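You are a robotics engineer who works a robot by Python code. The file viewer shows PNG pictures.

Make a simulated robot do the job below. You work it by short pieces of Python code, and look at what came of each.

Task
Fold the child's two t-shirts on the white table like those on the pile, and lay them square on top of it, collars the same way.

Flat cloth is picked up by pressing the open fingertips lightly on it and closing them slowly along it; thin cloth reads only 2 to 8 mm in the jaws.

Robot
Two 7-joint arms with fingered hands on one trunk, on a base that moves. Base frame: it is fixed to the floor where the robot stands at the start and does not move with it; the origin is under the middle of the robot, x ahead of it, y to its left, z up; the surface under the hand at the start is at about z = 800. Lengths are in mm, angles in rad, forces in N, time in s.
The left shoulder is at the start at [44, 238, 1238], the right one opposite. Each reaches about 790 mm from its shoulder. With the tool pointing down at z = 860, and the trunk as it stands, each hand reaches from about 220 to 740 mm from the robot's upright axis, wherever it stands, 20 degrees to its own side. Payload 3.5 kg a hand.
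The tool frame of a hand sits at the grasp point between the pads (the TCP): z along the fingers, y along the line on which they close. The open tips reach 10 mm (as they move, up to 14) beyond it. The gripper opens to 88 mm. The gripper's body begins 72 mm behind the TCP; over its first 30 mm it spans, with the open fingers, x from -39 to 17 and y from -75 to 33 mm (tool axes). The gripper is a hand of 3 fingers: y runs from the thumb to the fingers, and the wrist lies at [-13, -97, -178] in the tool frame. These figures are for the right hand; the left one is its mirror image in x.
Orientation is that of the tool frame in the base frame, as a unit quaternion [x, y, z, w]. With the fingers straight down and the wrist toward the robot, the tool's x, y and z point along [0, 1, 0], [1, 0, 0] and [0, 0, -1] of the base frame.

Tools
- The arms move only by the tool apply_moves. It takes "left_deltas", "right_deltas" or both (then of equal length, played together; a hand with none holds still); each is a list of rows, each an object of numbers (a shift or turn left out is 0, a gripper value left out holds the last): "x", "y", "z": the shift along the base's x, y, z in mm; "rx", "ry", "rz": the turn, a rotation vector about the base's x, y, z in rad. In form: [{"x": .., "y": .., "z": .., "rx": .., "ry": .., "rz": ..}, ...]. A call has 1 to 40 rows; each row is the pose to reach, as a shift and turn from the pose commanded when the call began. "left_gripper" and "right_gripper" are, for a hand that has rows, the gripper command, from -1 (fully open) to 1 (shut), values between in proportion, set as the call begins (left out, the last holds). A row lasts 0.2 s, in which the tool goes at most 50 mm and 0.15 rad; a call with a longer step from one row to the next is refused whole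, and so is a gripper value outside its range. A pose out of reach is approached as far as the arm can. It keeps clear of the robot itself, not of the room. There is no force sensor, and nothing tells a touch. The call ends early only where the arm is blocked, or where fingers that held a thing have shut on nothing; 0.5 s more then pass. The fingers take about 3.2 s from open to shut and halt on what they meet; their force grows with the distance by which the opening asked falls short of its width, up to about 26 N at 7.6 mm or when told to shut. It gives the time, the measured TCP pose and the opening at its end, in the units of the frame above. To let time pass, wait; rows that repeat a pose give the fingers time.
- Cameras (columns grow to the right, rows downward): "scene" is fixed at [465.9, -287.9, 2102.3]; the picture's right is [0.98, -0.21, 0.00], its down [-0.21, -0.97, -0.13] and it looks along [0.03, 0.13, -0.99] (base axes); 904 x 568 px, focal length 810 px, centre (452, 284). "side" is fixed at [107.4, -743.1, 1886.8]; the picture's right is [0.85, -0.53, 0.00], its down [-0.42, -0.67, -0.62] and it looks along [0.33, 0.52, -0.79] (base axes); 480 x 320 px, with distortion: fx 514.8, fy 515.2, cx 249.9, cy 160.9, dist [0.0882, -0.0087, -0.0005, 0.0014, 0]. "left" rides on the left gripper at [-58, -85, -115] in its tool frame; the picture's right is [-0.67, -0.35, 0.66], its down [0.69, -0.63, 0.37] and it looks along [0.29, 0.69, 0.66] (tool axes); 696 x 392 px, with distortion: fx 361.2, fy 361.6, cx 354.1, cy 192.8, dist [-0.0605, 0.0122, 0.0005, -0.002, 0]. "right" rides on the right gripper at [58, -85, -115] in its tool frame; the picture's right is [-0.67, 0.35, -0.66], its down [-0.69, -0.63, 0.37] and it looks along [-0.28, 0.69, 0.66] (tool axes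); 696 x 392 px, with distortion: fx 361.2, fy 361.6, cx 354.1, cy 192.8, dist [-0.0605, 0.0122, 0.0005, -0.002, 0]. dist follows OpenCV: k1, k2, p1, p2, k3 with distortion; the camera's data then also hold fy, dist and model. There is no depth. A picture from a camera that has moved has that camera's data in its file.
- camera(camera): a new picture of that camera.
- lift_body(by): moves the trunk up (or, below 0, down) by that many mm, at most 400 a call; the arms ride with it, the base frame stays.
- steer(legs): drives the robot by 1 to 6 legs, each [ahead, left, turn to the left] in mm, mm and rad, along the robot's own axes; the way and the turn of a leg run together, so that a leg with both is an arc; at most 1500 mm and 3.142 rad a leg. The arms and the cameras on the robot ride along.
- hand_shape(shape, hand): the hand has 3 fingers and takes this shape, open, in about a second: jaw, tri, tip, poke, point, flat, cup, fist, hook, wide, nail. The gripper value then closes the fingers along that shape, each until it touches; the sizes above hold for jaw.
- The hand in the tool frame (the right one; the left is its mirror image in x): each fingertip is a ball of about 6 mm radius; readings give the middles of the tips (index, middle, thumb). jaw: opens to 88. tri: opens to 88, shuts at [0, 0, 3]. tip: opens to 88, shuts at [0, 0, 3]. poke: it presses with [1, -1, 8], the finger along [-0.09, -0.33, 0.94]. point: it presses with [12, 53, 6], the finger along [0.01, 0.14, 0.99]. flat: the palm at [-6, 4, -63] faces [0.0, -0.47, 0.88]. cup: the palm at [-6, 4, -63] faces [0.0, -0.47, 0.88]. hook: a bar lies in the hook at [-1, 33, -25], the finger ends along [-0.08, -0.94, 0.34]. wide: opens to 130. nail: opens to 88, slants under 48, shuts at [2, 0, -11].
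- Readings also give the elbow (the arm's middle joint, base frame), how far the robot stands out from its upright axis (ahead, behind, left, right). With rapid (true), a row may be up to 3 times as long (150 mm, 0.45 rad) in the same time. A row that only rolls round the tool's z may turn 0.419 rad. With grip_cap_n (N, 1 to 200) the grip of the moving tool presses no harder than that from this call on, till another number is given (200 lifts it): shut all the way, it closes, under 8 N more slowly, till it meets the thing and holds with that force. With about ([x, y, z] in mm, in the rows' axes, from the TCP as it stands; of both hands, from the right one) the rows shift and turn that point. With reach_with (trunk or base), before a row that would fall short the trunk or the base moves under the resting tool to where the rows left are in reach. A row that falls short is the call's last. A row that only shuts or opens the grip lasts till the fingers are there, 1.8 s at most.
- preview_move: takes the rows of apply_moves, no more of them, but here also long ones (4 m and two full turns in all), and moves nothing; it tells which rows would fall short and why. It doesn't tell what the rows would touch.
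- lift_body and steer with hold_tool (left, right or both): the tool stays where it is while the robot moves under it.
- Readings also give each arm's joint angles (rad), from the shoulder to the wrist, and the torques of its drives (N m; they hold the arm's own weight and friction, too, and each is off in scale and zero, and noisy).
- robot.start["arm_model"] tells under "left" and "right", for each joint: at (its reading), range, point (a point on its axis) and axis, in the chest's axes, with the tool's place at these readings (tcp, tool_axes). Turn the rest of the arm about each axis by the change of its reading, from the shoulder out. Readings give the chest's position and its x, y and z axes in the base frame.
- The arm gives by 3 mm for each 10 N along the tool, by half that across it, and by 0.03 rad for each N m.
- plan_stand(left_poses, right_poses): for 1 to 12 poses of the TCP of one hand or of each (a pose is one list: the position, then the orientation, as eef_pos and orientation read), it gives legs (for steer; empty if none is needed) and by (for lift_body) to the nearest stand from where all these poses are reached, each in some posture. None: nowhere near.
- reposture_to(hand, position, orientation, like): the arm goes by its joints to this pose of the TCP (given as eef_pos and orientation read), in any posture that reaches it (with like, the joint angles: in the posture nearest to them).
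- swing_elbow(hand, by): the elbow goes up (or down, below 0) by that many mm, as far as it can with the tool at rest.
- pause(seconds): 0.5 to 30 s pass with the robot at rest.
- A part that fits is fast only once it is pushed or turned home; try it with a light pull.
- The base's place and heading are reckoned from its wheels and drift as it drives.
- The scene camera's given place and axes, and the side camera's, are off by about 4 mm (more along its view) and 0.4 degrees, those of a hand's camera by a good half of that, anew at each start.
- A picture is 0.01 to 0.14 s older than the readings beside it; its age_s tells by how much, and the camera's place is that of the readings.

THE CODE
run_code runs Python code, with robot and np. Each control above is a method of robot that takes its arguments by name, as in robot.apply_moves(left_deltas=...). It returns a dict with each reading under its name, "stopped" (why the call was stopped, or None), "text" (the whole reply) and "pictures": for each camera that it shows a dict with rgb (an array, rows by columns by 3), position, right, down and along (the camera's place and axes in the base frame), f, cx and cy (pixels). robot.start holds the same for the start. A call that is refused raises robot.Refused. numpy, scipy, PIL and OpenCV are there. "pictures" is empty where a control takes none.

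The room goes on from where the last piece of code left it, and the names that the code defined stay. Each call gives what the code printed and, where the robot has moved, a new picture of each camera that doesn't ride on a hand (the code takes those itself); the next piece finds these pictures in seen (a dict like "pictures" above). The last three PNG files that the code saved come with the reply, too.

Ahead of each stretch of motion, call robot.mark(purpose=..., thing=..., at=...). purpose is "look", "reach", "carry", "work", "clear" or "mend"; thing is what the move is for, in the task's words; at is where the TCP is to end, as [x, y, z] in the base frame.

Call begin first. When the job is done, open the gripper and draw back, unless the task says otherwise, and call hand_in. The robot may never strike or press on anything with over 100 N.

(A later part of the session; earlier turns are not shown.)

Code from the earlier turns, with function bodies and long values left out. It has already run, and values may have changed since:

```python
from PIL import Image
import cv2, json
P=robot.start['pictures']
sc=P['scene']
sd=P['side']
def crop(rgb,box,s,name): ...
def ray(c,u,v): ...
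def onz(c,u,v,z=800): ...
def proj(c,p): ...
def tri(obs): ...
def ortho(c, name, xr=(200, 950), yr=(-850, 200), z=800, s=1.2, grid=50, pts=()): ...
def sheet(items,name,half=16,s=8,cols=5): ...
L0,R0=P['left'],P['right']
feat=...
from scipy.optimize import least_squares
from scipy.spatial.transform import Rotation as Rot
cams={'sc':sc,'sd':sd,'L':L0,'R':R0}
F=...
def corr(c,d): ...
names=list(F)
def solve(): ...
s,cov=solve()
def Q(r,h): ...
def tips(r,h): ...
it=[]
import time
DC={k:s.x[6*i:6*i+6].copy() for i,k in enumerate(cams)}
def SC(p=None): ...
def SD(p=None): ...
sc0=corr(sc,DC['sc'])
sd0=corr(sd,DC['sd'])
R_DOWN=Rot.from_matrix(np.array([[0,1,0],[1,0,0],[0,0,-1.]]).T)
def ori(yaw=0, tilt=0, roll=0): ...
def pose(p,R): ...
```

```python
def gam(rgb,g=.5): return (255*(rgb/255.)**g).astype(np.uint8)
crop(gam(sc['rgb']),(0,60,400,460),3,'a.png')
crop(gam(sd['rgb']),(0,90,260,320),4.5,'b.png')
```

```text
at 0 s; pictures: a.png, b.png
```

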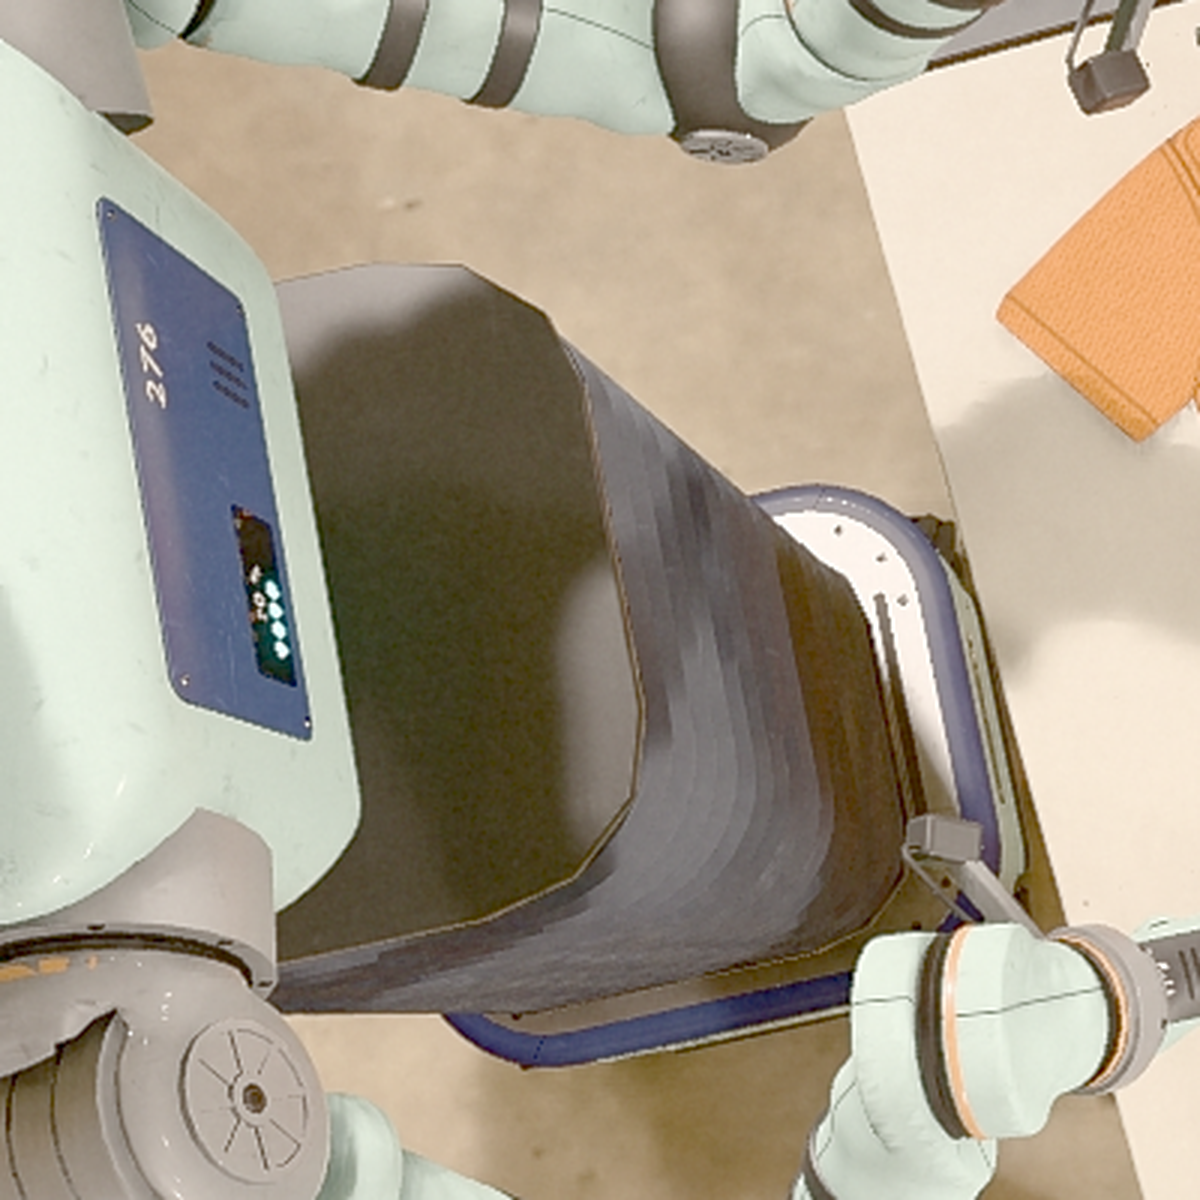

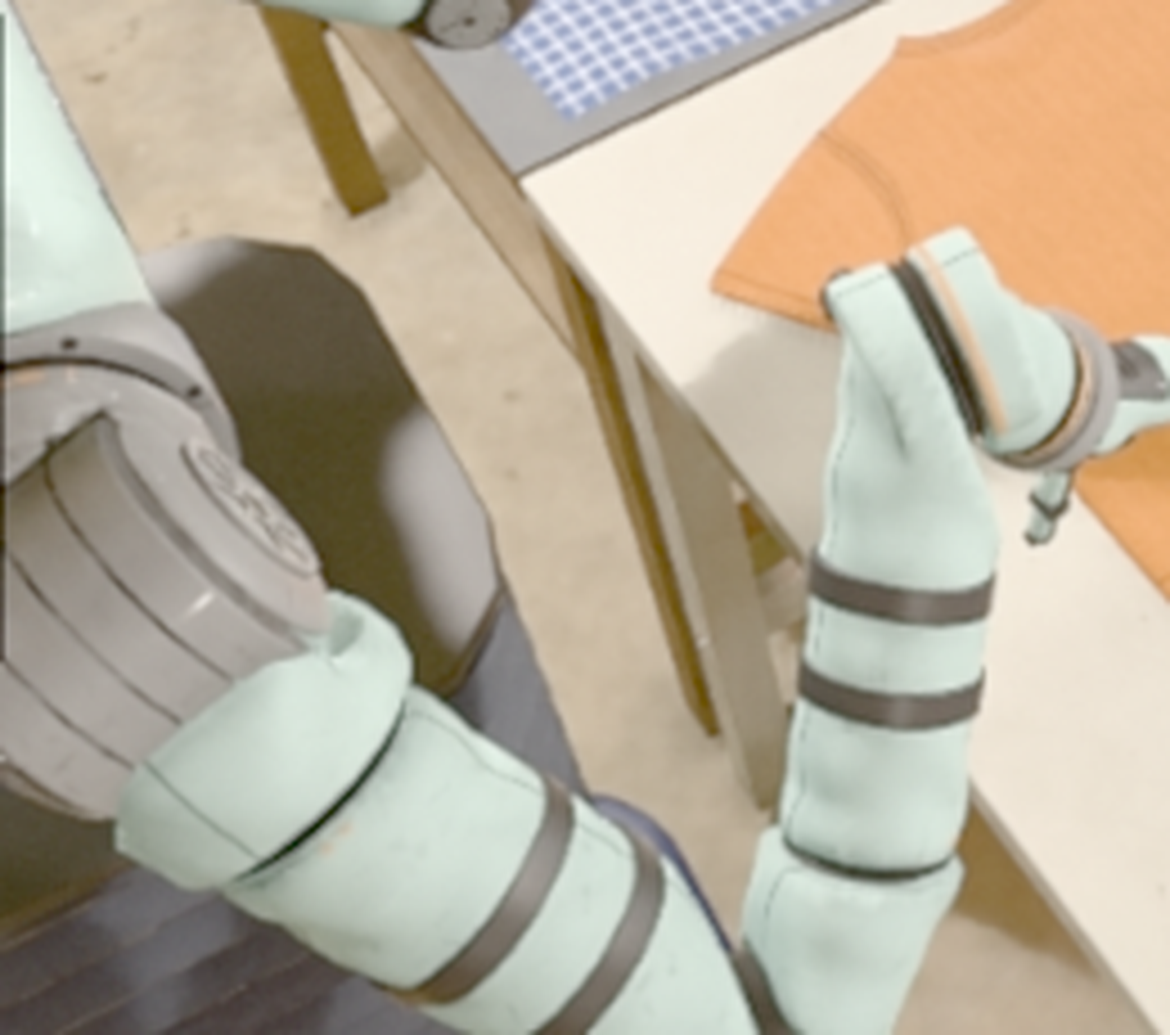

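```python
for a,b in [((154,148.3),(70,145.6)),((181.7,164),(80.4,154.4)),((214.3,300),(109.3,205.6)),((211,325),(111.6,220))]:
    print(tri([(sc0,*a),(sd0,*b)]))
print('leg foot',onz(sd0,765/4.5,90+808/4.5,0),onz(sd0,712/4.5,90+735/4.5,0))
for z in (200,300,400): print('base',z,onz(sc0,1020/3,60+850/3,z),onz(sc0,945/3,60+520/3,z),onz(sc0,900/3,60+850/3,z))
AM=robot.start['arm_model']
def fk(h,q):
    m=AM[h]; Rm=np.eye(3); t=np.zeros(3); pts=[]
    for i in range(7):
        a=np.array(m['axis'][i]);p=np.array(m['point'][i])
        pts.append(Rm@p+t)
        Ri=Rot.from_rotvec(a/np.linalg.norm(a)*(q[i]-m['at'][i])).as_matrix()
        t=Rm@(p-Ri@p)+t; Rm=Rm@Ri
    return Rm@np.array(m['tcp'])+t, Rm@np.array(m['tool_axes']).T, np.array(pts)
def chest(r): return np.array(r['chest position'],float),np.array(r['chest axes'],float).T
for h in('left','right'):
    cp,cR=chest(robot.start); p,Rm,pts=fk(h,robot.start[h+'_joint angles'])
    print(h,cp+cR@p,robot.start[h+'_eef_pos'],(cp+pts@cR.T).round(0))
for by in (-100,):
    print(robot.preview_move(left_deltas=[dict(x=200,z=-295)])['text'])
    print(robot.preview_move(left_deltas=[dict(x=250,z=-295)])['text'])
```

```text
(array([141.05496307, 135.59415922, 969.54915876]), [array([14.4,  6.4]), array([-9.5, -2.6])])
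(array([159.56027956, 122.09884011, 934.81036593]), [array([8.7, 3.7]), array([-5.8, -1.4])])
(array([168.99969907, -85.95810931, 972.07696337]), [array([-0.6, -0.2]), array([0.4, 0. ])])
(array([ 158.8135022 , -119.85849458,  970.73523719]), [array([0., 0.]), array([-0., -0.])])
leg foot [321.88312743 205.24685292   0.        ] [313.3505863  294.89610882   0.        ]
base 200 [ 236.12552278 -112.64294736  200.        ] [228.83871707 157.55356032 200.        ] [144.53512928 -92.69097725 200.        ]
base 300 [ 248.28292723 -121.80804028  300.        ] [241.37987409 134.15882939 300.        ] [ 161.5160533 -102.9068214  300.       ]
base 400 [ 260.44033167 -130.9731332   400.        ] [253.92103112 110.76409847 400.        ] [ 178.49697732 -113.12266555  400.        ]
left [ 542.41524954  131.34927703 1105.77409835] [545.1, 130.7, 1102.9] [[  28.  173. 1232.]
 [  44.  238. 1238.]
 [ 109.  225. 1177.]
 [ 279.  189. 1054.]
 [ 349.  171. 1118.]
 [ 446.  144. 1284.]
 [ 479.  144. 1240.]]
right [ 415.06011633 -250.98562408 1023.45365954] [417.6, -252.0, 1020.5] [[  28. -173. 1232.]
 [  35. -240. 1233.]
 [  63. -287. 1161.]
 [ 157. -394. 1002.]
 [ 226. -357. 1058.]
 [ 318. -264. 1201.]
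 [ 351. -264. 1157.]]
left hand would fall short: row 1 (row 1: the arm is stretched; short by 84.0 mm and 0.0 rad; the last pose is in reach with the trunk moved by -200.0 mm; with reach_with the robot looks for a place from which the rows are in reach)
left fingertips at the last pose, as now bent (base frame): [[793.0, 127.0, 807.0], [794.0, 141.0, 806.0], [694.0, 132.0, 809.0]]
left hand would fall short: row 1 (row 1: the arm is stretched; short by 135.0 mm and 0.0 rad; the last pose is in reach with the trunk moved by -300.0 mm; with reach_with the robot looks for a place from which the rows are in reach)
left fingertips at the last pose, as now bent (base frame): [[843.0, 127.0, 807.0], [844.0, 141.0, 806.0], [744.0, 132.0, 809.0]]
at 0 s; pictures: scene, side
```

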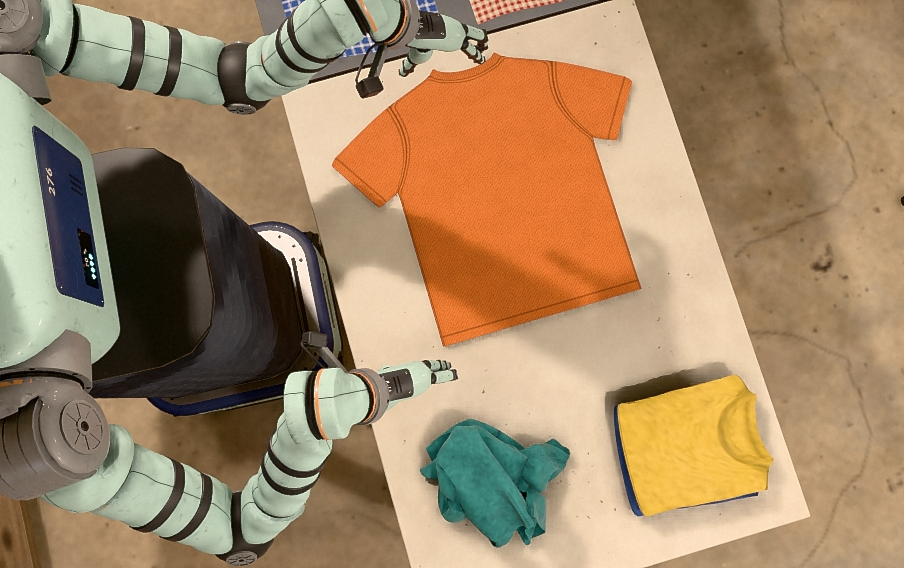

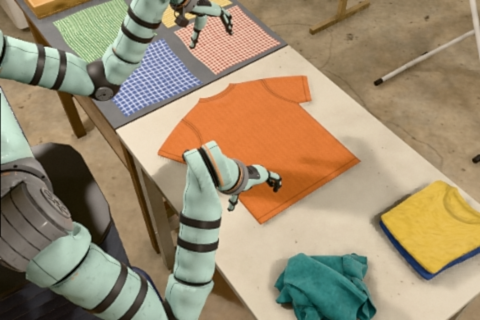

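```python
import re
t=time.time()
p0=np.array(robot.start['left_eef_pos'])
for z in (808,600,400):
  for x in range(560,900,20):
    tx=robot.preview_move(left_deltas=[dict(x=x-p0[0],y=225-p0[1],z=z-p0[2])])['text']
    m=re.search(r'trunk moved by (-?[\d.]+)',tx)
    print(z,x,m.group(1) if m and 'base' not in tx.split('\n')[0] else tx.split('\n')[0][60:230])
    if 'base' in tx.split('\n')[0]: break
print(time.time()-t)
```

```text
808 560 
808 580 
808 600 
808 620 
808 640 
808 660 
808 680 -100.0
808 700 -100.0
808 720 -150.0
808 740 -200.0
808 760 -200.0
808 780 -250.0
808 800 -300.0
808 820 -300.0
808 840 -250.0
808 860 -300.0
808 880 ed; short by 215.0 mm and 0.0 rad; no clear posture reaches the last pose from here; it does with the base 100.0 mm ahead and 0.0 to the left and the trunk moved by -300.
600 560 -100.0
600 580 -100.0
600 600 -150.0
600 620 -150.0
600 640 -150.0
600 660 -200.0
600 680 -200.0
600 700 -200.0
600 720 -250.0
600 740 -250.0
600 760 -250.0
600 780 -300.0
600 800 -300.0
600 820 -300.0
600 840 -300.0
600 860 -300.0
600 880 ed; short by 328.0 mm and 0.0 rad; no clear posture reaches the last pose from here; it does with the base 100.0 mm ahead and 0.0 to the left and the trunk moved by -300.
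400 560 -250.0
400 580 -250.0
400 600 -250.0
400 620 -250.0
400 640 -250.0
400 660 -300.0
400 680 -300.0
400 700 -300.0
400 720 -300.0
400 740 -300.0
400 760 -300.0
400 780 -300.0
400 800 ed; short by 410.0 mm and 0.0 rad; no clear posture reaches the last pose from here; it does with the base 100.0 mm ahead and 0.0 to the left and the trunk moved by -300.
9.280982494354248
at 0 s; pictures: scene, side
```

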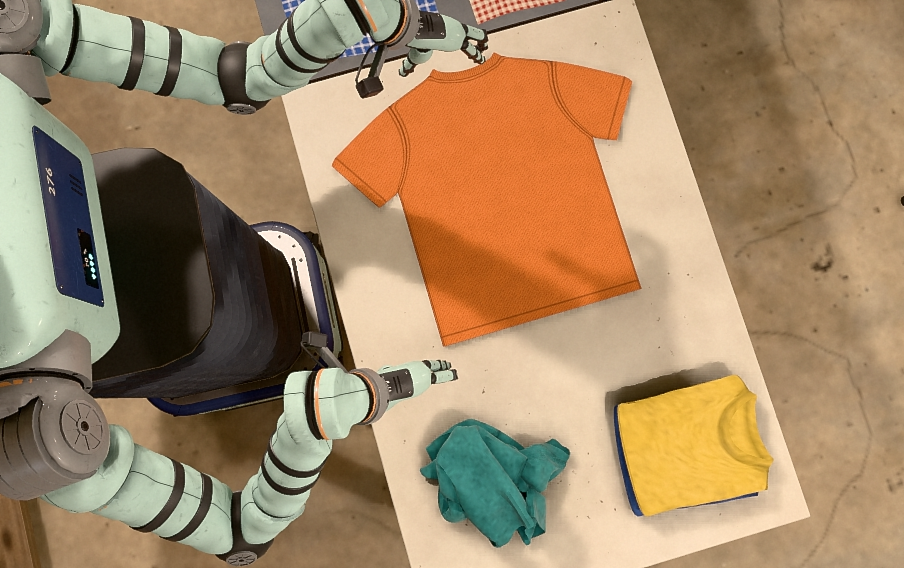

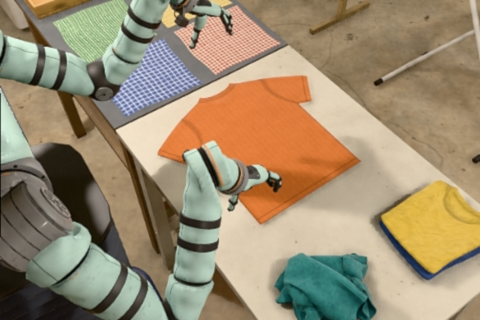

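```python
from scipy.spatial.transform import Slerp
ST=robot.start; CMD={}
def sync(r):
    global ST; ST=r
    for h in('left','right'): CMD[h]=(np.array(r[h+'_eef_pos'],float),Q(r,h))
sync(robot.start)
def gv(w): return float(np.clip(1-2*w/88,-1,1))
def rows_of(h,poses):
    p0,R0_=CMD[h]; out=[]
    for p,R in poses:
        d=np.array(p,float)-p0; rv=(R*R0_.inv()).as_rotvec()
        out.append(dict(x=float(d[0]),y=float(d[1]),z=float(d[2]),rx=float(rv[0]),ry=float(rv[1]),rz=float(rv[2])))
    return out
def show(r):
    print('t',r['clock'],'stopped',r['stopped'])
    for h in('left','right'):
        print(' ',h,r[h+'_eef_pos'],'err',(np.array(r[h+'_eef_pos'])-CMD[h][0]).round(1),'rot',round((Q(r,h)*CMD[h][1].inv()).magnitude(),3),'w',r[h+'_width'],'elbow',r[h+'_elbow'],'tipz',tips(r,h)[:,2].round(1))
def play(L=None,R=None,lg=None,rg=None,quiet=False,**kw):
    global ST
    a={}
    if L is not None:
        a['left_deltas']=rows_of('left',L)
        if lg is not None: a['left_gripper']=lg
    if R is not None:
        a['right_deltas']=rows_of('right',R)
        if rg is not None: a['right_gripper']=rg
    r=robot.apply_moves(**a,**kw); ST=r
    if L is not None: CMD['left']=(np.array(L[-1][0],float),L[-1][1])
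    if R is not None: CMD['right']=(np.array(R[-1][0],float),R[-1][1])
    if not quiet or r['stopped']: show(r)
    if r['stopped']: print(r['text']); sync(r)
    return r
def prev(L=None,R=None):
    a={}
    if L is not None: a['left_deltas']=rows_of('left',L)
    if R is not None: a['right_deltas']=rows_of('right',R)
    t=robot.preview_move(**a)['text']; print('\n'.join(l for l in t.split('\n') if 'fingertips at' not in l)); return t
def ease(n,k=.6):
    t=np.arange(1,n+1)/n; return (1-k)*t+k*(.5-.5*np.cos(np.pi*t))
def path(h,wps,n,k=.6,start=None):
    # smooth path from the commanded pose through waypoints (p,R)
    from scipy.interpolate import PchipInterpolator
    W=[start or CMD[h]]+list(wps); Pp=np.array([w[0] for w in W],float)
    d=[max(np.linalg.norm(Pp[i+1]-Pp[i]),300*(W[i+1][1]*W[i][1].inv()).magnitude(),1e-3) for i in range(len(W)-1)]
    s_=np.r_[0,np.cumsum(d)]; s_/=s_[-1]; t=np.clip(ease(n,k),0,1)
    pos=PchipInterpolator(s_,Pp)(t); rr=Slerp(s_,Rot.from_quat([w[1].as_quat() for w in W]))(t)
    return [(pos[i],rr[i]) for i in range(n)]
def cam(n):
    r=robot.camera(camera=n); c=r['pictures'][n]
    return corr(c,DC['sc']) if n=='scene' else corr(c,DC['sd']) if n=='side' else c
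def hands(name='hands.png',s=1.5):
    l,r=cam('left'),cam('right')
    im=Image.fromarray(np.vstack([l['rgb'],r['rgb']])); im.resize((int(im.width*s),int(im.height*s)),Image.LANCZOS).save(name); return l,r
H0=np.array([635.5,-195.5]); U=np.array([-.0692,.9976]); V=np.array([.9976,.0692]); YAW=4.0
def ab(a,b,z): return np.r_[H0+a*U+b*V,z]
gl=ab(325,-232,850); gr=ab(16,-155,850)
robot.mark(purpose='reach',thing='orange t-shirt, near sleeve and hem corner',at=[float(v) for v in gl])
r=robot.lift_body(by=-140); sync(r); print(r['text'])
L=path('left',[(gl,ori(YAW))],9); R=path('right',[(gr,ori(YAW))],9)
prev(L,R)
```

```text
clock: 2.8
left_eef_pos: [545.4, 131.1, 963.8]
left_orientation: [0.706, 0.708, 0.001, -0.002]
left_width: 87.6
left_shape: jaw
left_fingertips: [[-5.8, 48.2, 1.5], [9.4, 50.7, 3.2], [0.1, -49.8, 0.6]]
left_joint angles: [1.11, 0.527, -0.339, 1.991, 1.681, -2.712, 1.948]
left_joint torques: [12.7, 3.56, 2.64, 1.95, -0.28, 0.08, 0.17]
left_elbow: [346.0, 324.0, 944.0]
right_eef_pos: [417.4, -251.5, 881.5]
right_orientation: [0.707, 0.707, 0.0, -0.002]
right_width: 87.6
right_shape: jaw
right_fingertips: [[4.6, 48.5, 2.5], [-8.7, 49.7, 2.8], [0.1, -50.0, 0.8]]
right_joint angles: [0.545, 1.236, -0.283, 2.52, 1.436, -1.904, 1.716]
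right_joint torques: [3.56, 7.83, 5.71, -0.41, -0.28, -0.12, -0.05]
right_elbow: [187.0, -509.0, 989.0]
trunk travel left (down, up): [-168.0, 286.0]
robot x, y, heading: [4.2, -1.8, -0.001]
stands out: [610.0, 230.0, 390.0, 580.0]
chest position: [38.6, -0.9, 1087.3]
chest axes: [[0.9759, 0.0002, -0.218], [0.0, 1.0, 0.0008], [0.218, -0.0008, 0.9759]]
left hand would fall short: row 9 (row 9: joint 4, 6 at its end (1 is at the shoulder); short by 8.0 mm and 0.0 rad; another posture of the arm reaches the last pose; with reach_with the robot looks for a place from which the rows are in reach)
at 3 s; pictures: scene, side
```

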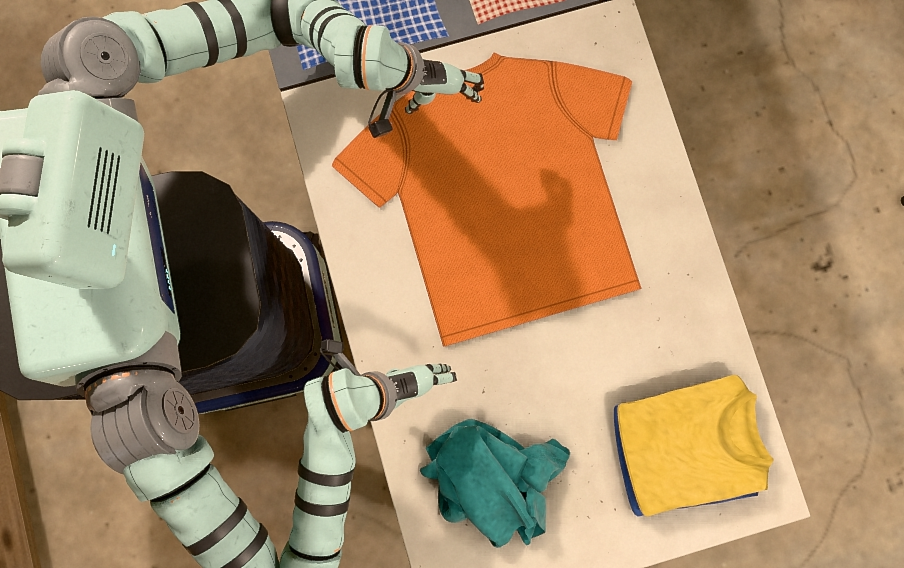

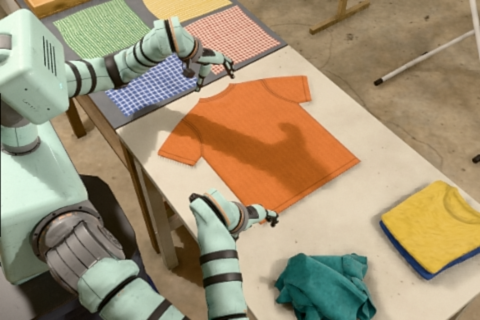

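```python
def ik(h,p,R,q0=None,ch=None,wreg=.02):
    cp,cR=ch or chest(ST); q0=np.array(ST[h+'_joint angles'] if q0 is None else q0,float)
    rng=np.array(AM[h]['range']); pl=cR.T@(np.array(p)-cp); Rl=cR.T@R.as_matrix()
    def res(q):
        a,b,_=fk(h,q); return np.r_[(a-pl)/10,Rot.from_matrix(b@Rl.T).as_rotvec()*30,wreg*(q-q0)]
    s=least_squares(res,np.clip(q0,rng[:,0]+.031,rng[:,1]-.031),bounds=(rng[:,0]+.03,rng[:,1]-.03))
    a,b,pts=fk(h,s.x); return s.x,np.linalg.norm(s.fun[:6])*10,cp+pts@cR.T
for yw in (4,15,25,35,-15,-30):
    print('yaw',yw)
    g=ab(325,-230,810)
    Lp=path('left',[(g+[15,0,35],ori(yw)),(g,ori(yw))],10); prev(Lp)
    q,e,pts=ik('left',g,ori(yw)); print(q.round(2),round(e,1),pts[3].round(0))
```

```text
yaw 4
every row is in reach
[ 0.62  0.54 -0.75  2.46  1.23 -2.65  2.23] 0.0 [227. 359. 841.]
yaw 15
every row is in reach
[ 0.97  0.73 -1.08  2.44  1.62 -2.8   2.97] 0.0 [305. 379. 922.]
yaw 25
left hand would fall short: row 7, 8, 9, 10 (row 7: joint 7 at its end (1 is at the shoulder); short by 7.0 mm and 0.017 rad; another posture of the arm reaches the last pose; with reach_with the robot looks for a place from which the rows are in reach)
[ 0.84  0.69 -0.97  2.38  1.56 -2.83  2.97] 27.2 [280. 379. 894.]
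yaw 35
left hand would fall short: row 7, 8, 9, 10 (row 7: joint 7 at its end (1 is at the shoulder); short by 25.0 mm and 0.087 rad; another posture of the arm reaches the last pose; with reach_with the robot looks for a place from which the rows are in reach)
[ 0.31 -0.13 -0.55  2.31  0.48 -2.83  2.  ] 0.0 [125. 180. 787.]
yaw -15
every row is in reach
[ 0.52  0.59 -0.62  2.48  1.06 -2.22  1.58] 0.0 [202. 378. 839.]
yaw -30
every row is in reach
[ 0.49  0.64 -0.53  2.47  1.12 -1.98  1.19] 0.0 [194. 395. 845.]
at 3 s; pictures: scene, side
```

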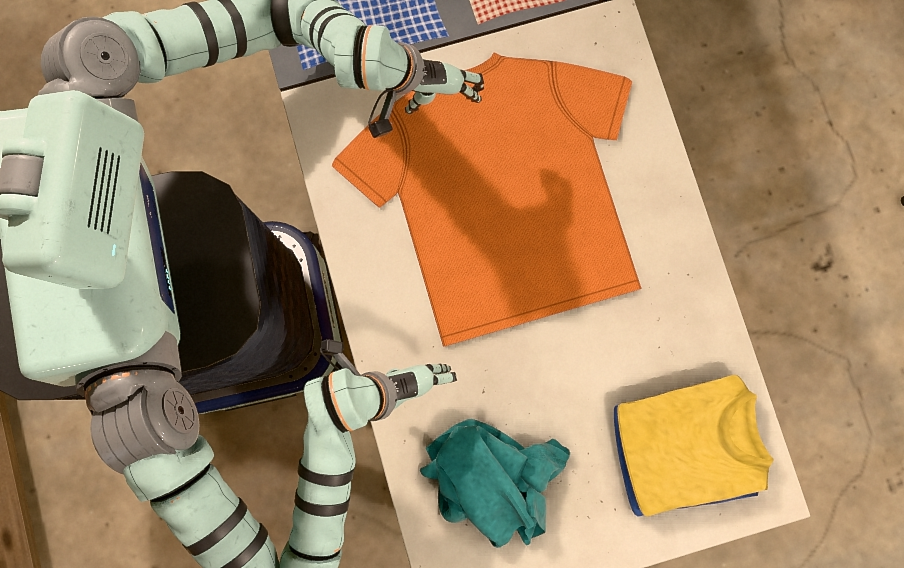

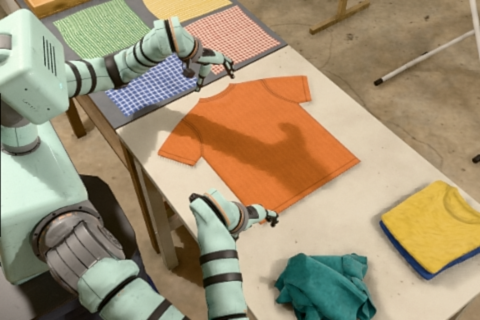

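```python
gl=ab(325,-230,810); gr=ab(16,-155,810)
L=path('left',[(gl+[10,0,25],ori(YAW))],9); R=path('right',[(gr+[0,0,25],ori(YAW))],9)
t0=time.time()
r=play(L,R,lg=gv(32),rg=gv(32)); print(time.time()-t0); print(r['text'])
l1,r1=hands()
```

```text
t 5.8 stopped None
  left [392.0, 113.4, 835.9] err [-1.6  0.6  0.9] rot 0.004 w 31.7 elbow [295.0, 392.0, 923.0] tipz [832.1 832.9 833.8]
  right [479.1, -190.6, 835.9] err [-0.7 -0.3  0.9] rot 0.006 w 30.7 elbow [246.0, -448.0, 931.0] tipz [831.8 832.7 832.6]
2.4395833015441895
clock: 5.8
left_eef_pos: [392.0, 113.4, 835.9]
left_orientation: [0.681, 0.732, -0.001, 0.001]
left_width: 31.7
left_shape: jaw
left_fingertips: [[-5.4, 22.1, 3.8], [10.3, 21.8, 3.0], [0.4, -23.0, 2.1]]
left_joint angles: [0.927, 0.761, -0.922, 2.492, 1.497, -2.597, 2.543]
left_joint torques: [9.38, 4.0, 2.7, 2.11, -0.29, -0.15, 0.2]
left_elbow: [295.0, 392.0, 923.0]
right_eef_pos: [479.1, -190.6, 835.9]
right_orientation: [0.683, 0.73, -0.002, -0.001]
right_width: 30.7
right_shape: jaw
right_fingertips: [[4.9, 22.3, 4.0], [-9.1, 22.4, 3.1], [-0.7, -22.9, 3.4]]
right_joint angles: [0.733, 0.932, -0.546, 2.267, 1.218, -1.922, 1.604]
right_joint torques: [6.04, 6.47, 6.06, 0.76, -0.18, -0.02, 0.0]
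right_elbow: [246.0, -448.0, 931.0]
left joints allow a turn about the tool's z of: [0.0, 0.0]
right joints allow a turn about the tool's z of: [0.524, -5.411]
trunk travel left (down, up): [-168.0, 286.0]
robot x, y, heading: [4.2, -1.8, -0.001]
stands out: [530.0, 230.0, 460.0, 520.0]
chest position: [38.3, -0.4, 1087.6]
chest axes: [[0.9761, 0.0001, -0.2175], [0.0, 1.0, 0.0004], [0.2175, -0.0004, 0.9761]]
at 6 s; pictures: scene, side, hands.png
```

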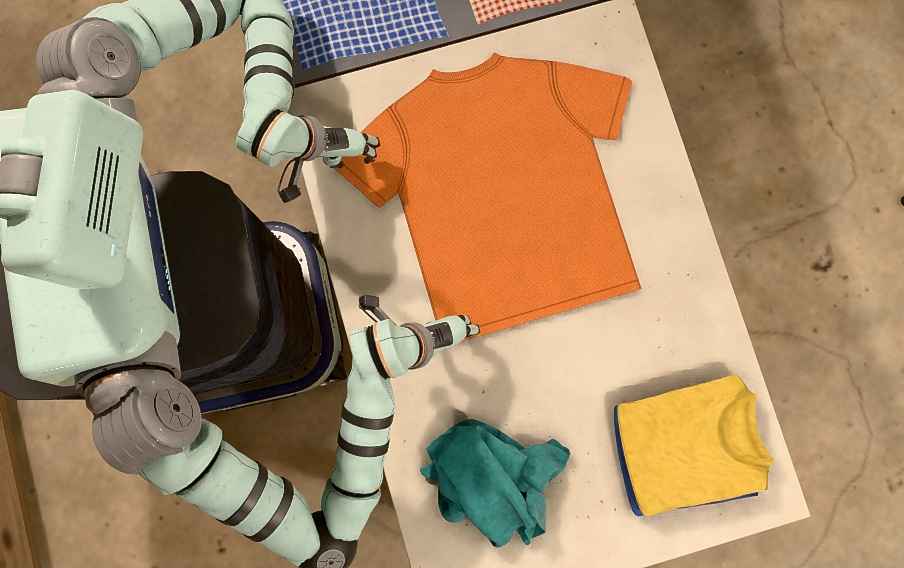

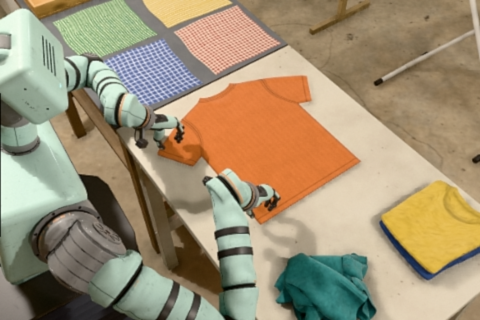

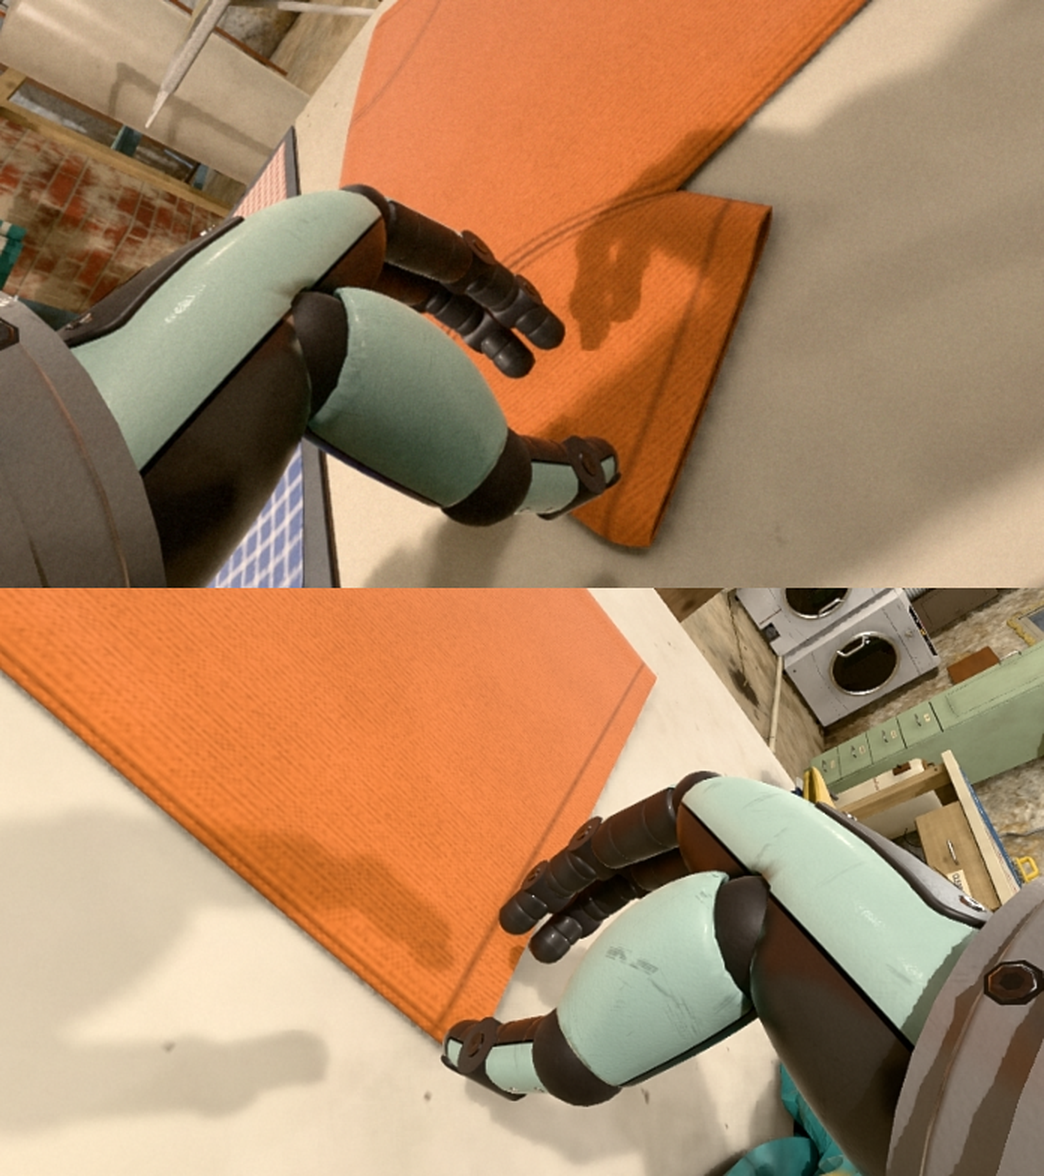

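```python
print(tri([(R0,158.5,254.5),(r1,285.2,338.5)]), tri([(R0,158.5,254.5),(r1,285.2,338.5),(sc0,433,346.2)]))
print(onz(r1,285.2,338.5,798), onz(r1,285.2,338.5,800))
for u,v in [(651,547),(771,206),(684,190)]: print(onz(l1,u/1.5,v/1.5,801))
print(tri([(l1,771/1.5,206/1.5),(sc0,380.5,207)]))
a=ortho(l1,None,xr=(320,480),yr=(10,170),z=802,s=3.5,grid=20,pts=list(tips(ST,'left')-[10,0,0]))
b=ortho(r1,None,xr=(420,580),yr=(-250,-90),z=802,s=3.5,grid=20,pts=list(tips(ST,'right')))
Image.fromarray(np.hstack([a,b])).save('a.png')
```

```text
(array([ 453.28749799, -203.54911557,  800.25963669]), [array([ 0.4, -0.5]), array([-0.7,  1.1])]) (array([ 453.64758418, -203.75643797,  799.47536913]), [array([ 0.6, -0.4]), array([-0.8,  0.8]), array([-0.1, -0. ])])
[ 454.79501125 -204.53936972  798.        ] [ 453.94897312 -203.66131642  800.        ]
[353.23674703 122.32568162 801.        ]
[418.36477331  35.45440801 801.        ]
[447.89831264  52.01940095 801.        ]
(array([417.31911681,  36.17487797, 802.94758325]), [array([-1.4,  0.4]), array([-0.1,  0.4])])
at 6 s; pictures: a.png
```

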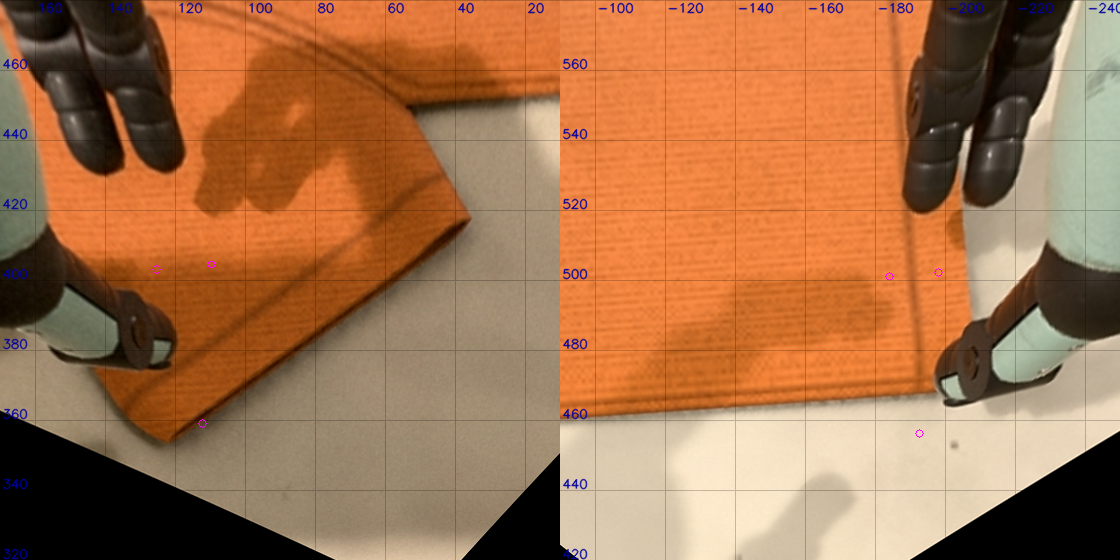

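```python
ZT=800
gl=ab(327,-233,807.5); gr=ab(17,-154,807.5)
r=play(path('left',[(gl,ori(YAW))],4),path('right',[(gr,ori(YAW))],4)); 
for h in('left','right'): print(r[h+'_fingertips'],r[h+'_joint torques'])
l2,r2=hands()
```

```text
t 7.0 stopped None
  left [379.1, 115.2, 810.9] err [-1.3  0.6  3.4] rot 0.007 w 32.0 elbow [274.0, 396.0, 903.0] tipz [807.2 808.  809.1]
  right [479.6, -189.0, 810.7] err [-1.1  0.2  3.2] rot 0.004 w 30.9 elbow [236.0, -444.0, 917.0] tipz [807.8 807.6 807.3]
[[-5.4, 22.1, 3.8], [10.3, 21.8, 3.0], [-0.3, -22.3, 1.7]] [5.81, 4.06, 0.34, 1.4, 0.78, 0.53, 0.09]
[[6.0, 22.3, 2.9], [-9.1, 22.4, 3.1], [-0.7, -22.9, 3.4]] [3.08, 6.28, 3.62, 0.1, 0.4, 0.04, -0.06]
at 7 s; pictures: scene, side, hands.png
```

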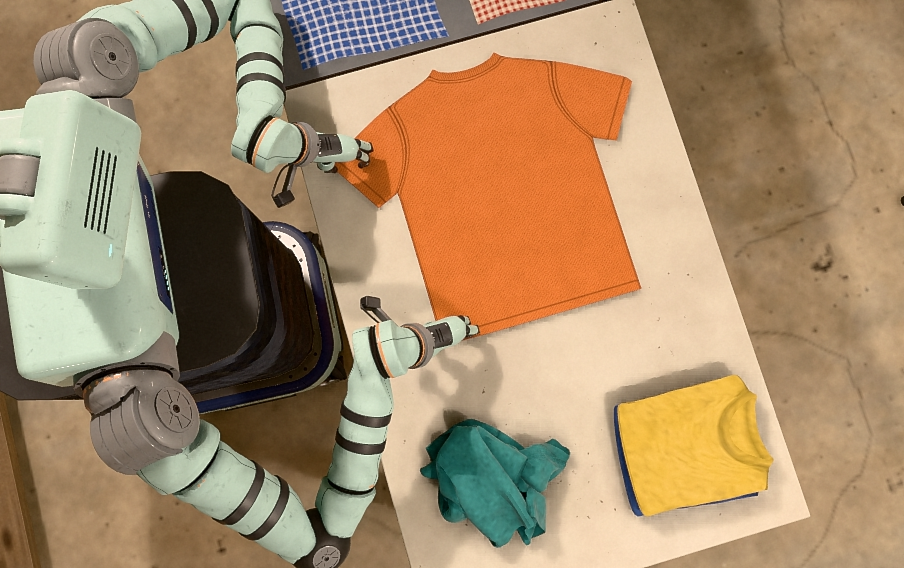

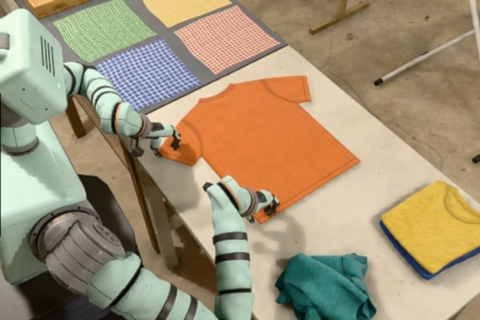

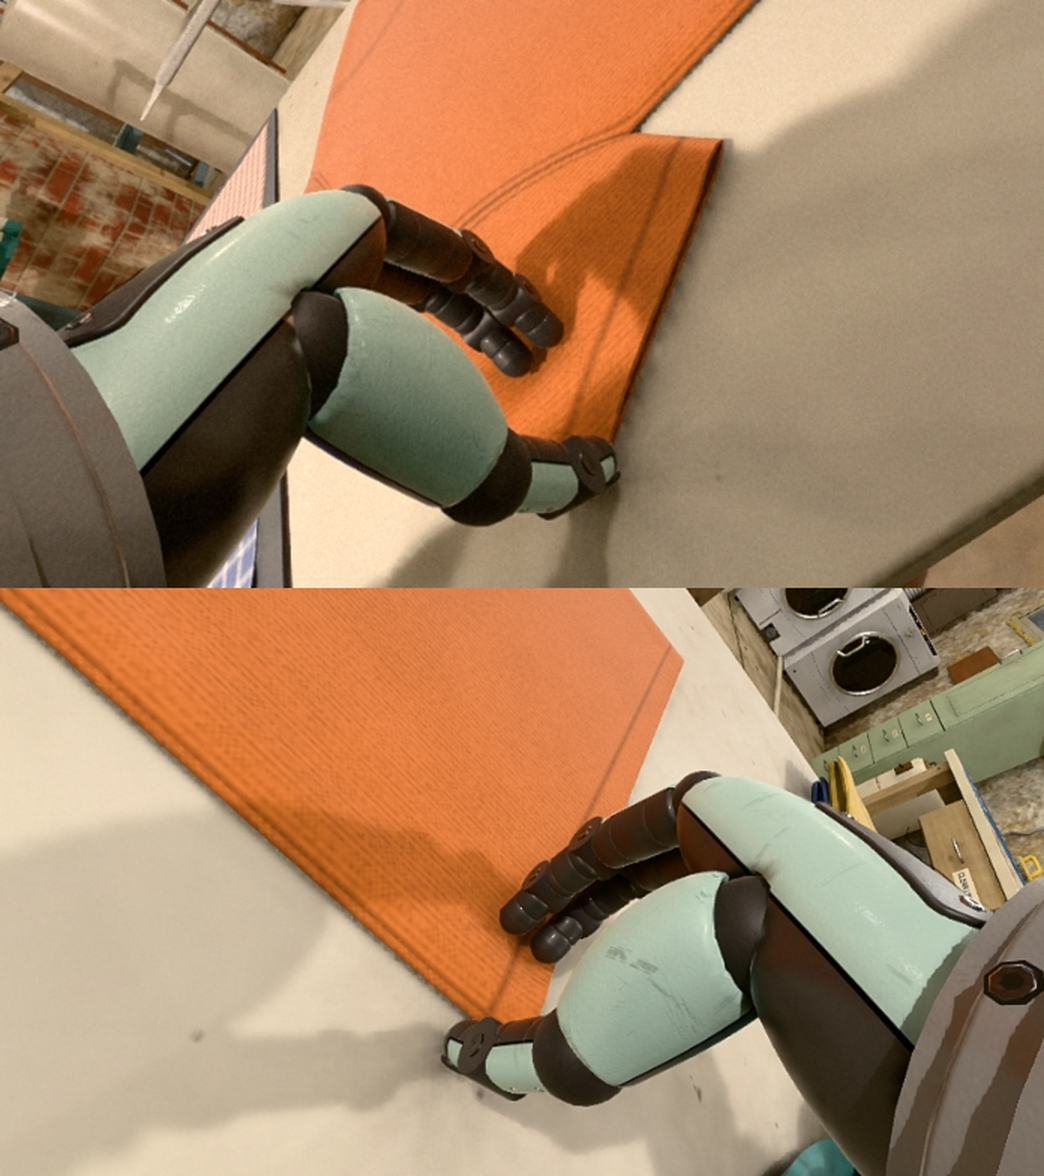

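```python
V3=np.r_[V,0]; U3=np.r_[U,0]; Z3=np.array([0,0,1.])
def closing(h,shift,n=6,hold=2):
    p,R=CMD[h]; return [(p+np.array(shift)*min(1,(i+1)/n),R) for i in range(n+hold)]
r=play(closing('left',12*V3+.7*Z3),closing('right',12*V3+.7*Z3),lg=1,rg=1)
for h in('left','right'): print(r[h+'_fingertips'],r[h+'_joint torques'])
l2,r2=hands()
```

```text
t 9.1 stopped None
  left [391.1, 116.1, 811.8] err [-1.3  0.7  3.6] rot 0.005 w 0.0 elbow [277.0, 397.0, 907.0] tipz [808.4 807.6 807.8]
  right [491.3, -188.1, 811.2] err [-1.4  0.3  3. ] rot 0.003 w 0.0 elbow [243.0, -440.0, 918.0] tipz [807.2 807.1 807. ]
[[-5.9, 1.4, 3.4], [9.3, 1.0, 4.2], [-0.3, -9.7, 4.0]] [5.34, 4.13, 0.19, 1.36, 0.76, 0.52, 0.12]
[[6.3, 2.7, 4.0], [-8.5, 2.4, 4.1], [0.2, -8.9, 4.2]] [3.67, 6.41, 3.63, 0.1, 0.24, 0.02, -0.04]
at 9 s; pictures: scene, side, hands.png
```

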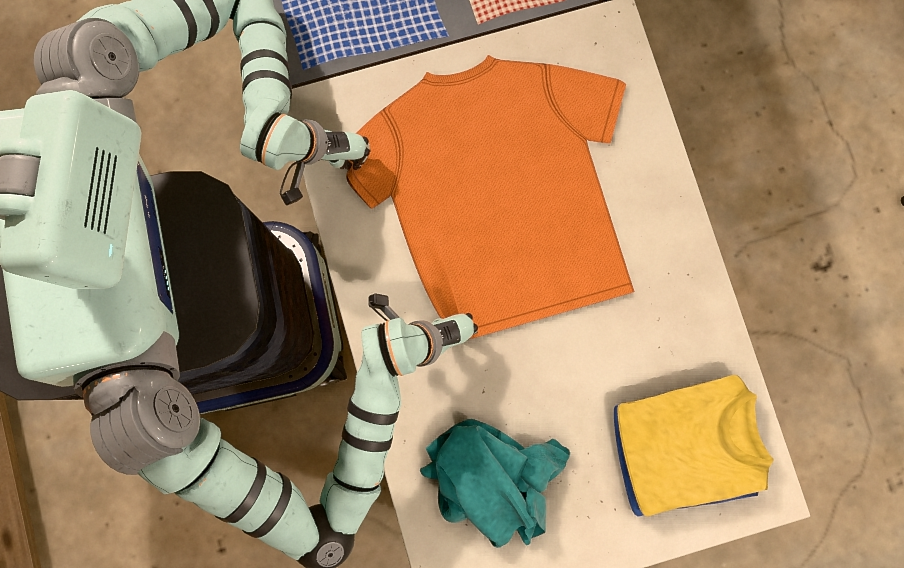

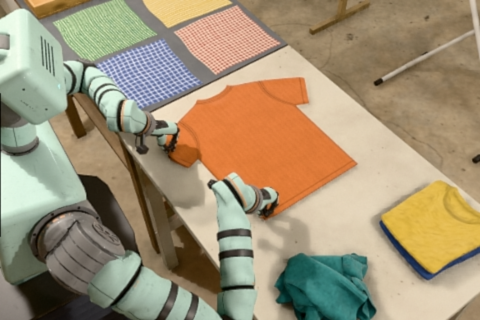

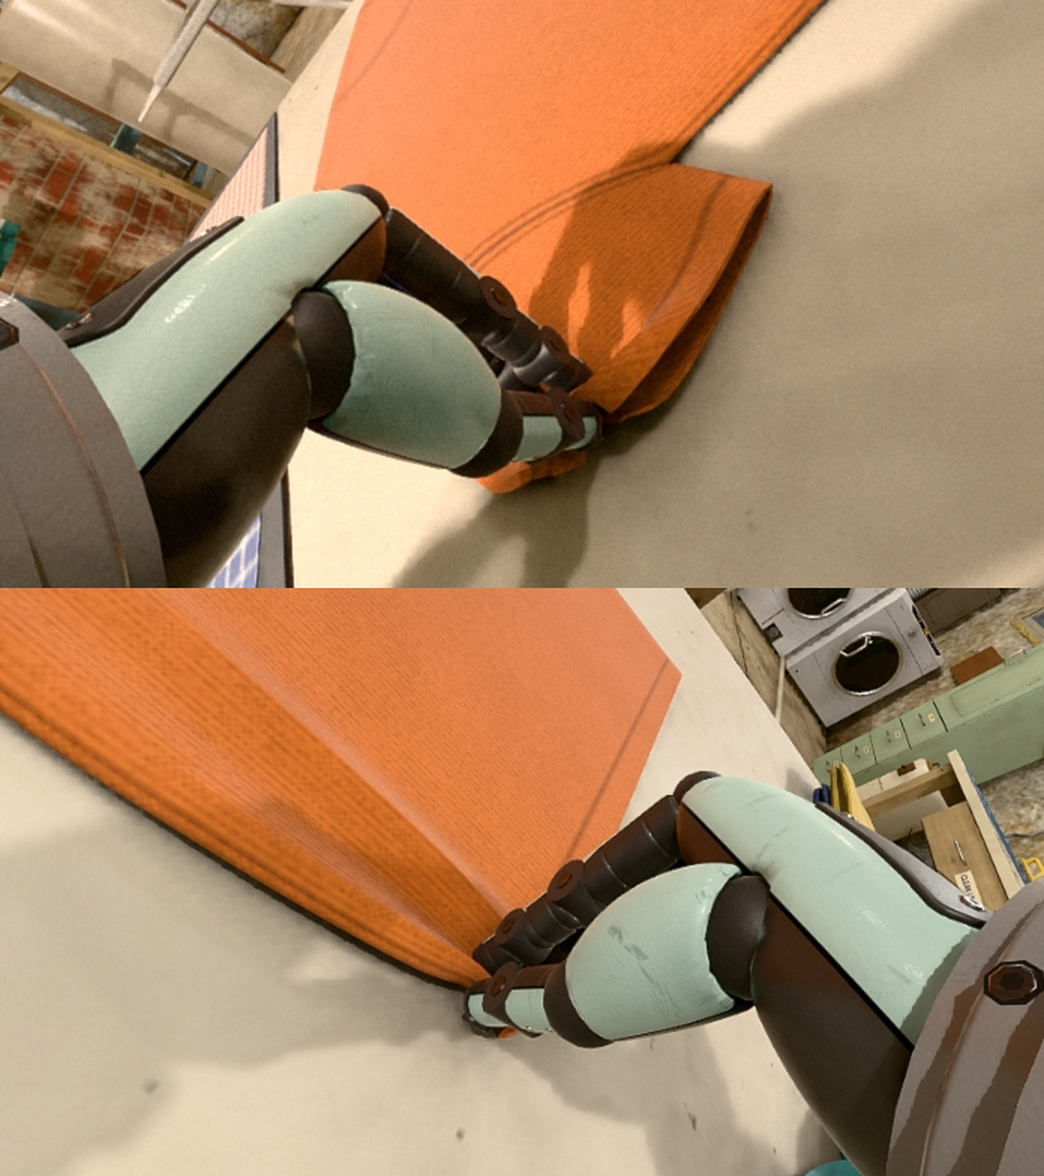

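```python
c=SC(); 
def mask_or(im):
    hsv=cv2.cvtColor(im,cv2.COLOR_RGB2HSV); return (hsv[...,0]>4)&(hsv[...,0]<17)&(hsv[...,1]>160)&(hsv[...,2]>90)
hf=onz(c,633.8,291.7,801); cf=onz(c,488.7,55.3,801); cn=onz(c,426.3,72.5,801)
print(hf,cf,cn, onz(sc0,432.5,69.5,801))
sheet([(c,633.8,291.7),(c,488.7,55.3),(c,426.3,72.5),(sc0,432.5,69.5)],'f.png',cols=4)
C=(cf+cn)[:2]/2
H0=hf[:2]-166.2*V; U=(C-H0)/np.linalg.norm(C-H0); V=np.array([U[1],-U[0]]); V3=np.r_[V,0]; U3=np.r_[U,0]; print(H0,U)
def toab(p): d=np.array(p)[:2]-H0; return np.array([d@U,d@V])
print(toab(CMD['left'][0]),toab(CMD['right'][0]))
def arc(p0,p1,hgt,ts,e=1.5):
    # superellipse from p0 to p1
    out=[]
    for t in ts:
        th=np.pi*t; cx,sx=np.cos(th),np.sin(th); k=(abs(cx)**e+abs(sx)**e)**(-1/e)
        f=(1-k*cx)/2; out.append(p0+(p1-p0)*f+Z3*hgt*k*sx)
    return out
pl0,pr0=CMD['left'][0].copy(),CMD['right'][0].copy()
al,bl=toab(pl0); ar,br=toab(pr0)
pl1=ab(al+2,-176-bl-8,820); pr1=ab(ar-2,-176-br-6,818)
ts=ease(16,.5)
Lf=[(p,ori(YAW,-22*t)) for p,t in zip(arc(pl0,pl1,112,ts),ts)]
Rf=[(p,ori(YAW,-22*t)) for p,t in zip(arc(pr0,pr1,38,ts),ts)]
print(pl1,pr1); prev(Lf,Rf)
```

```text
[ 789.21785902 -186.97376092  801.        ] [647.96925546 254.32805443 801.        ] [539.01786171 247.04204373 801.        ] [550.28968058 249.98380192 801.        ]
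[ 623.41673902 -198.47480092] [-0.06647299  0.99778822]
[ 328.55877168 -209.63812827] [  18.77674378 -129.79126184]
[627.02493243 133.05709211 820.        ] [ 570.20827457 -185.20563432  818.        ]
every row is in reach
at 11 s; pictures: scene, side, f.png
```

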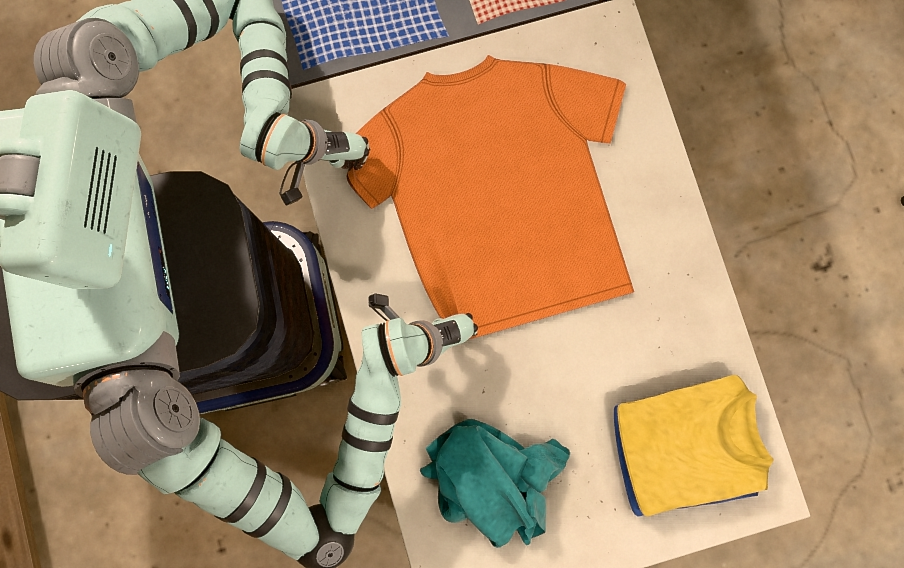

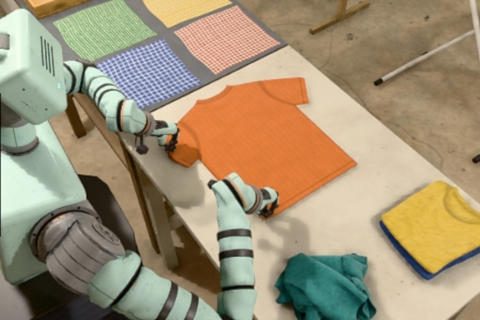

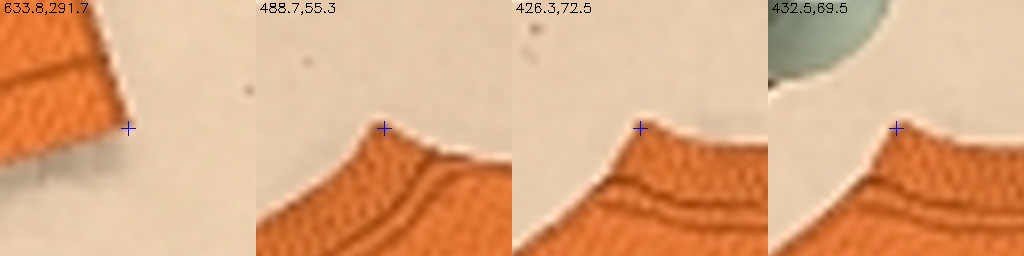

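```python
robot.mark(purpose='work',thing='orange t-shirt: fold the near side in',at=[float(v) for v in pl1])
r=play(Lf[:8],Rf[:8])
l2,r2=hands()
```

```text
t 12.6 stopped None
  left [508.5, 124.7, 926.7] err [-1.2  0.5  0.6] rot 0.004 w 0.0 elbow [349.0, 378.0, 1005.0] tipz [922.1 925.3 924.8]
  right [531.1, -186.5, 851.9] err [-0.3  0.3  0.8] rot 0.005 w 0.0 elbow [299.0, -419.0, 959.0] tipz [847.4 852.3 849.1]
at 13 s; pictures: scene, side, hands.png
```

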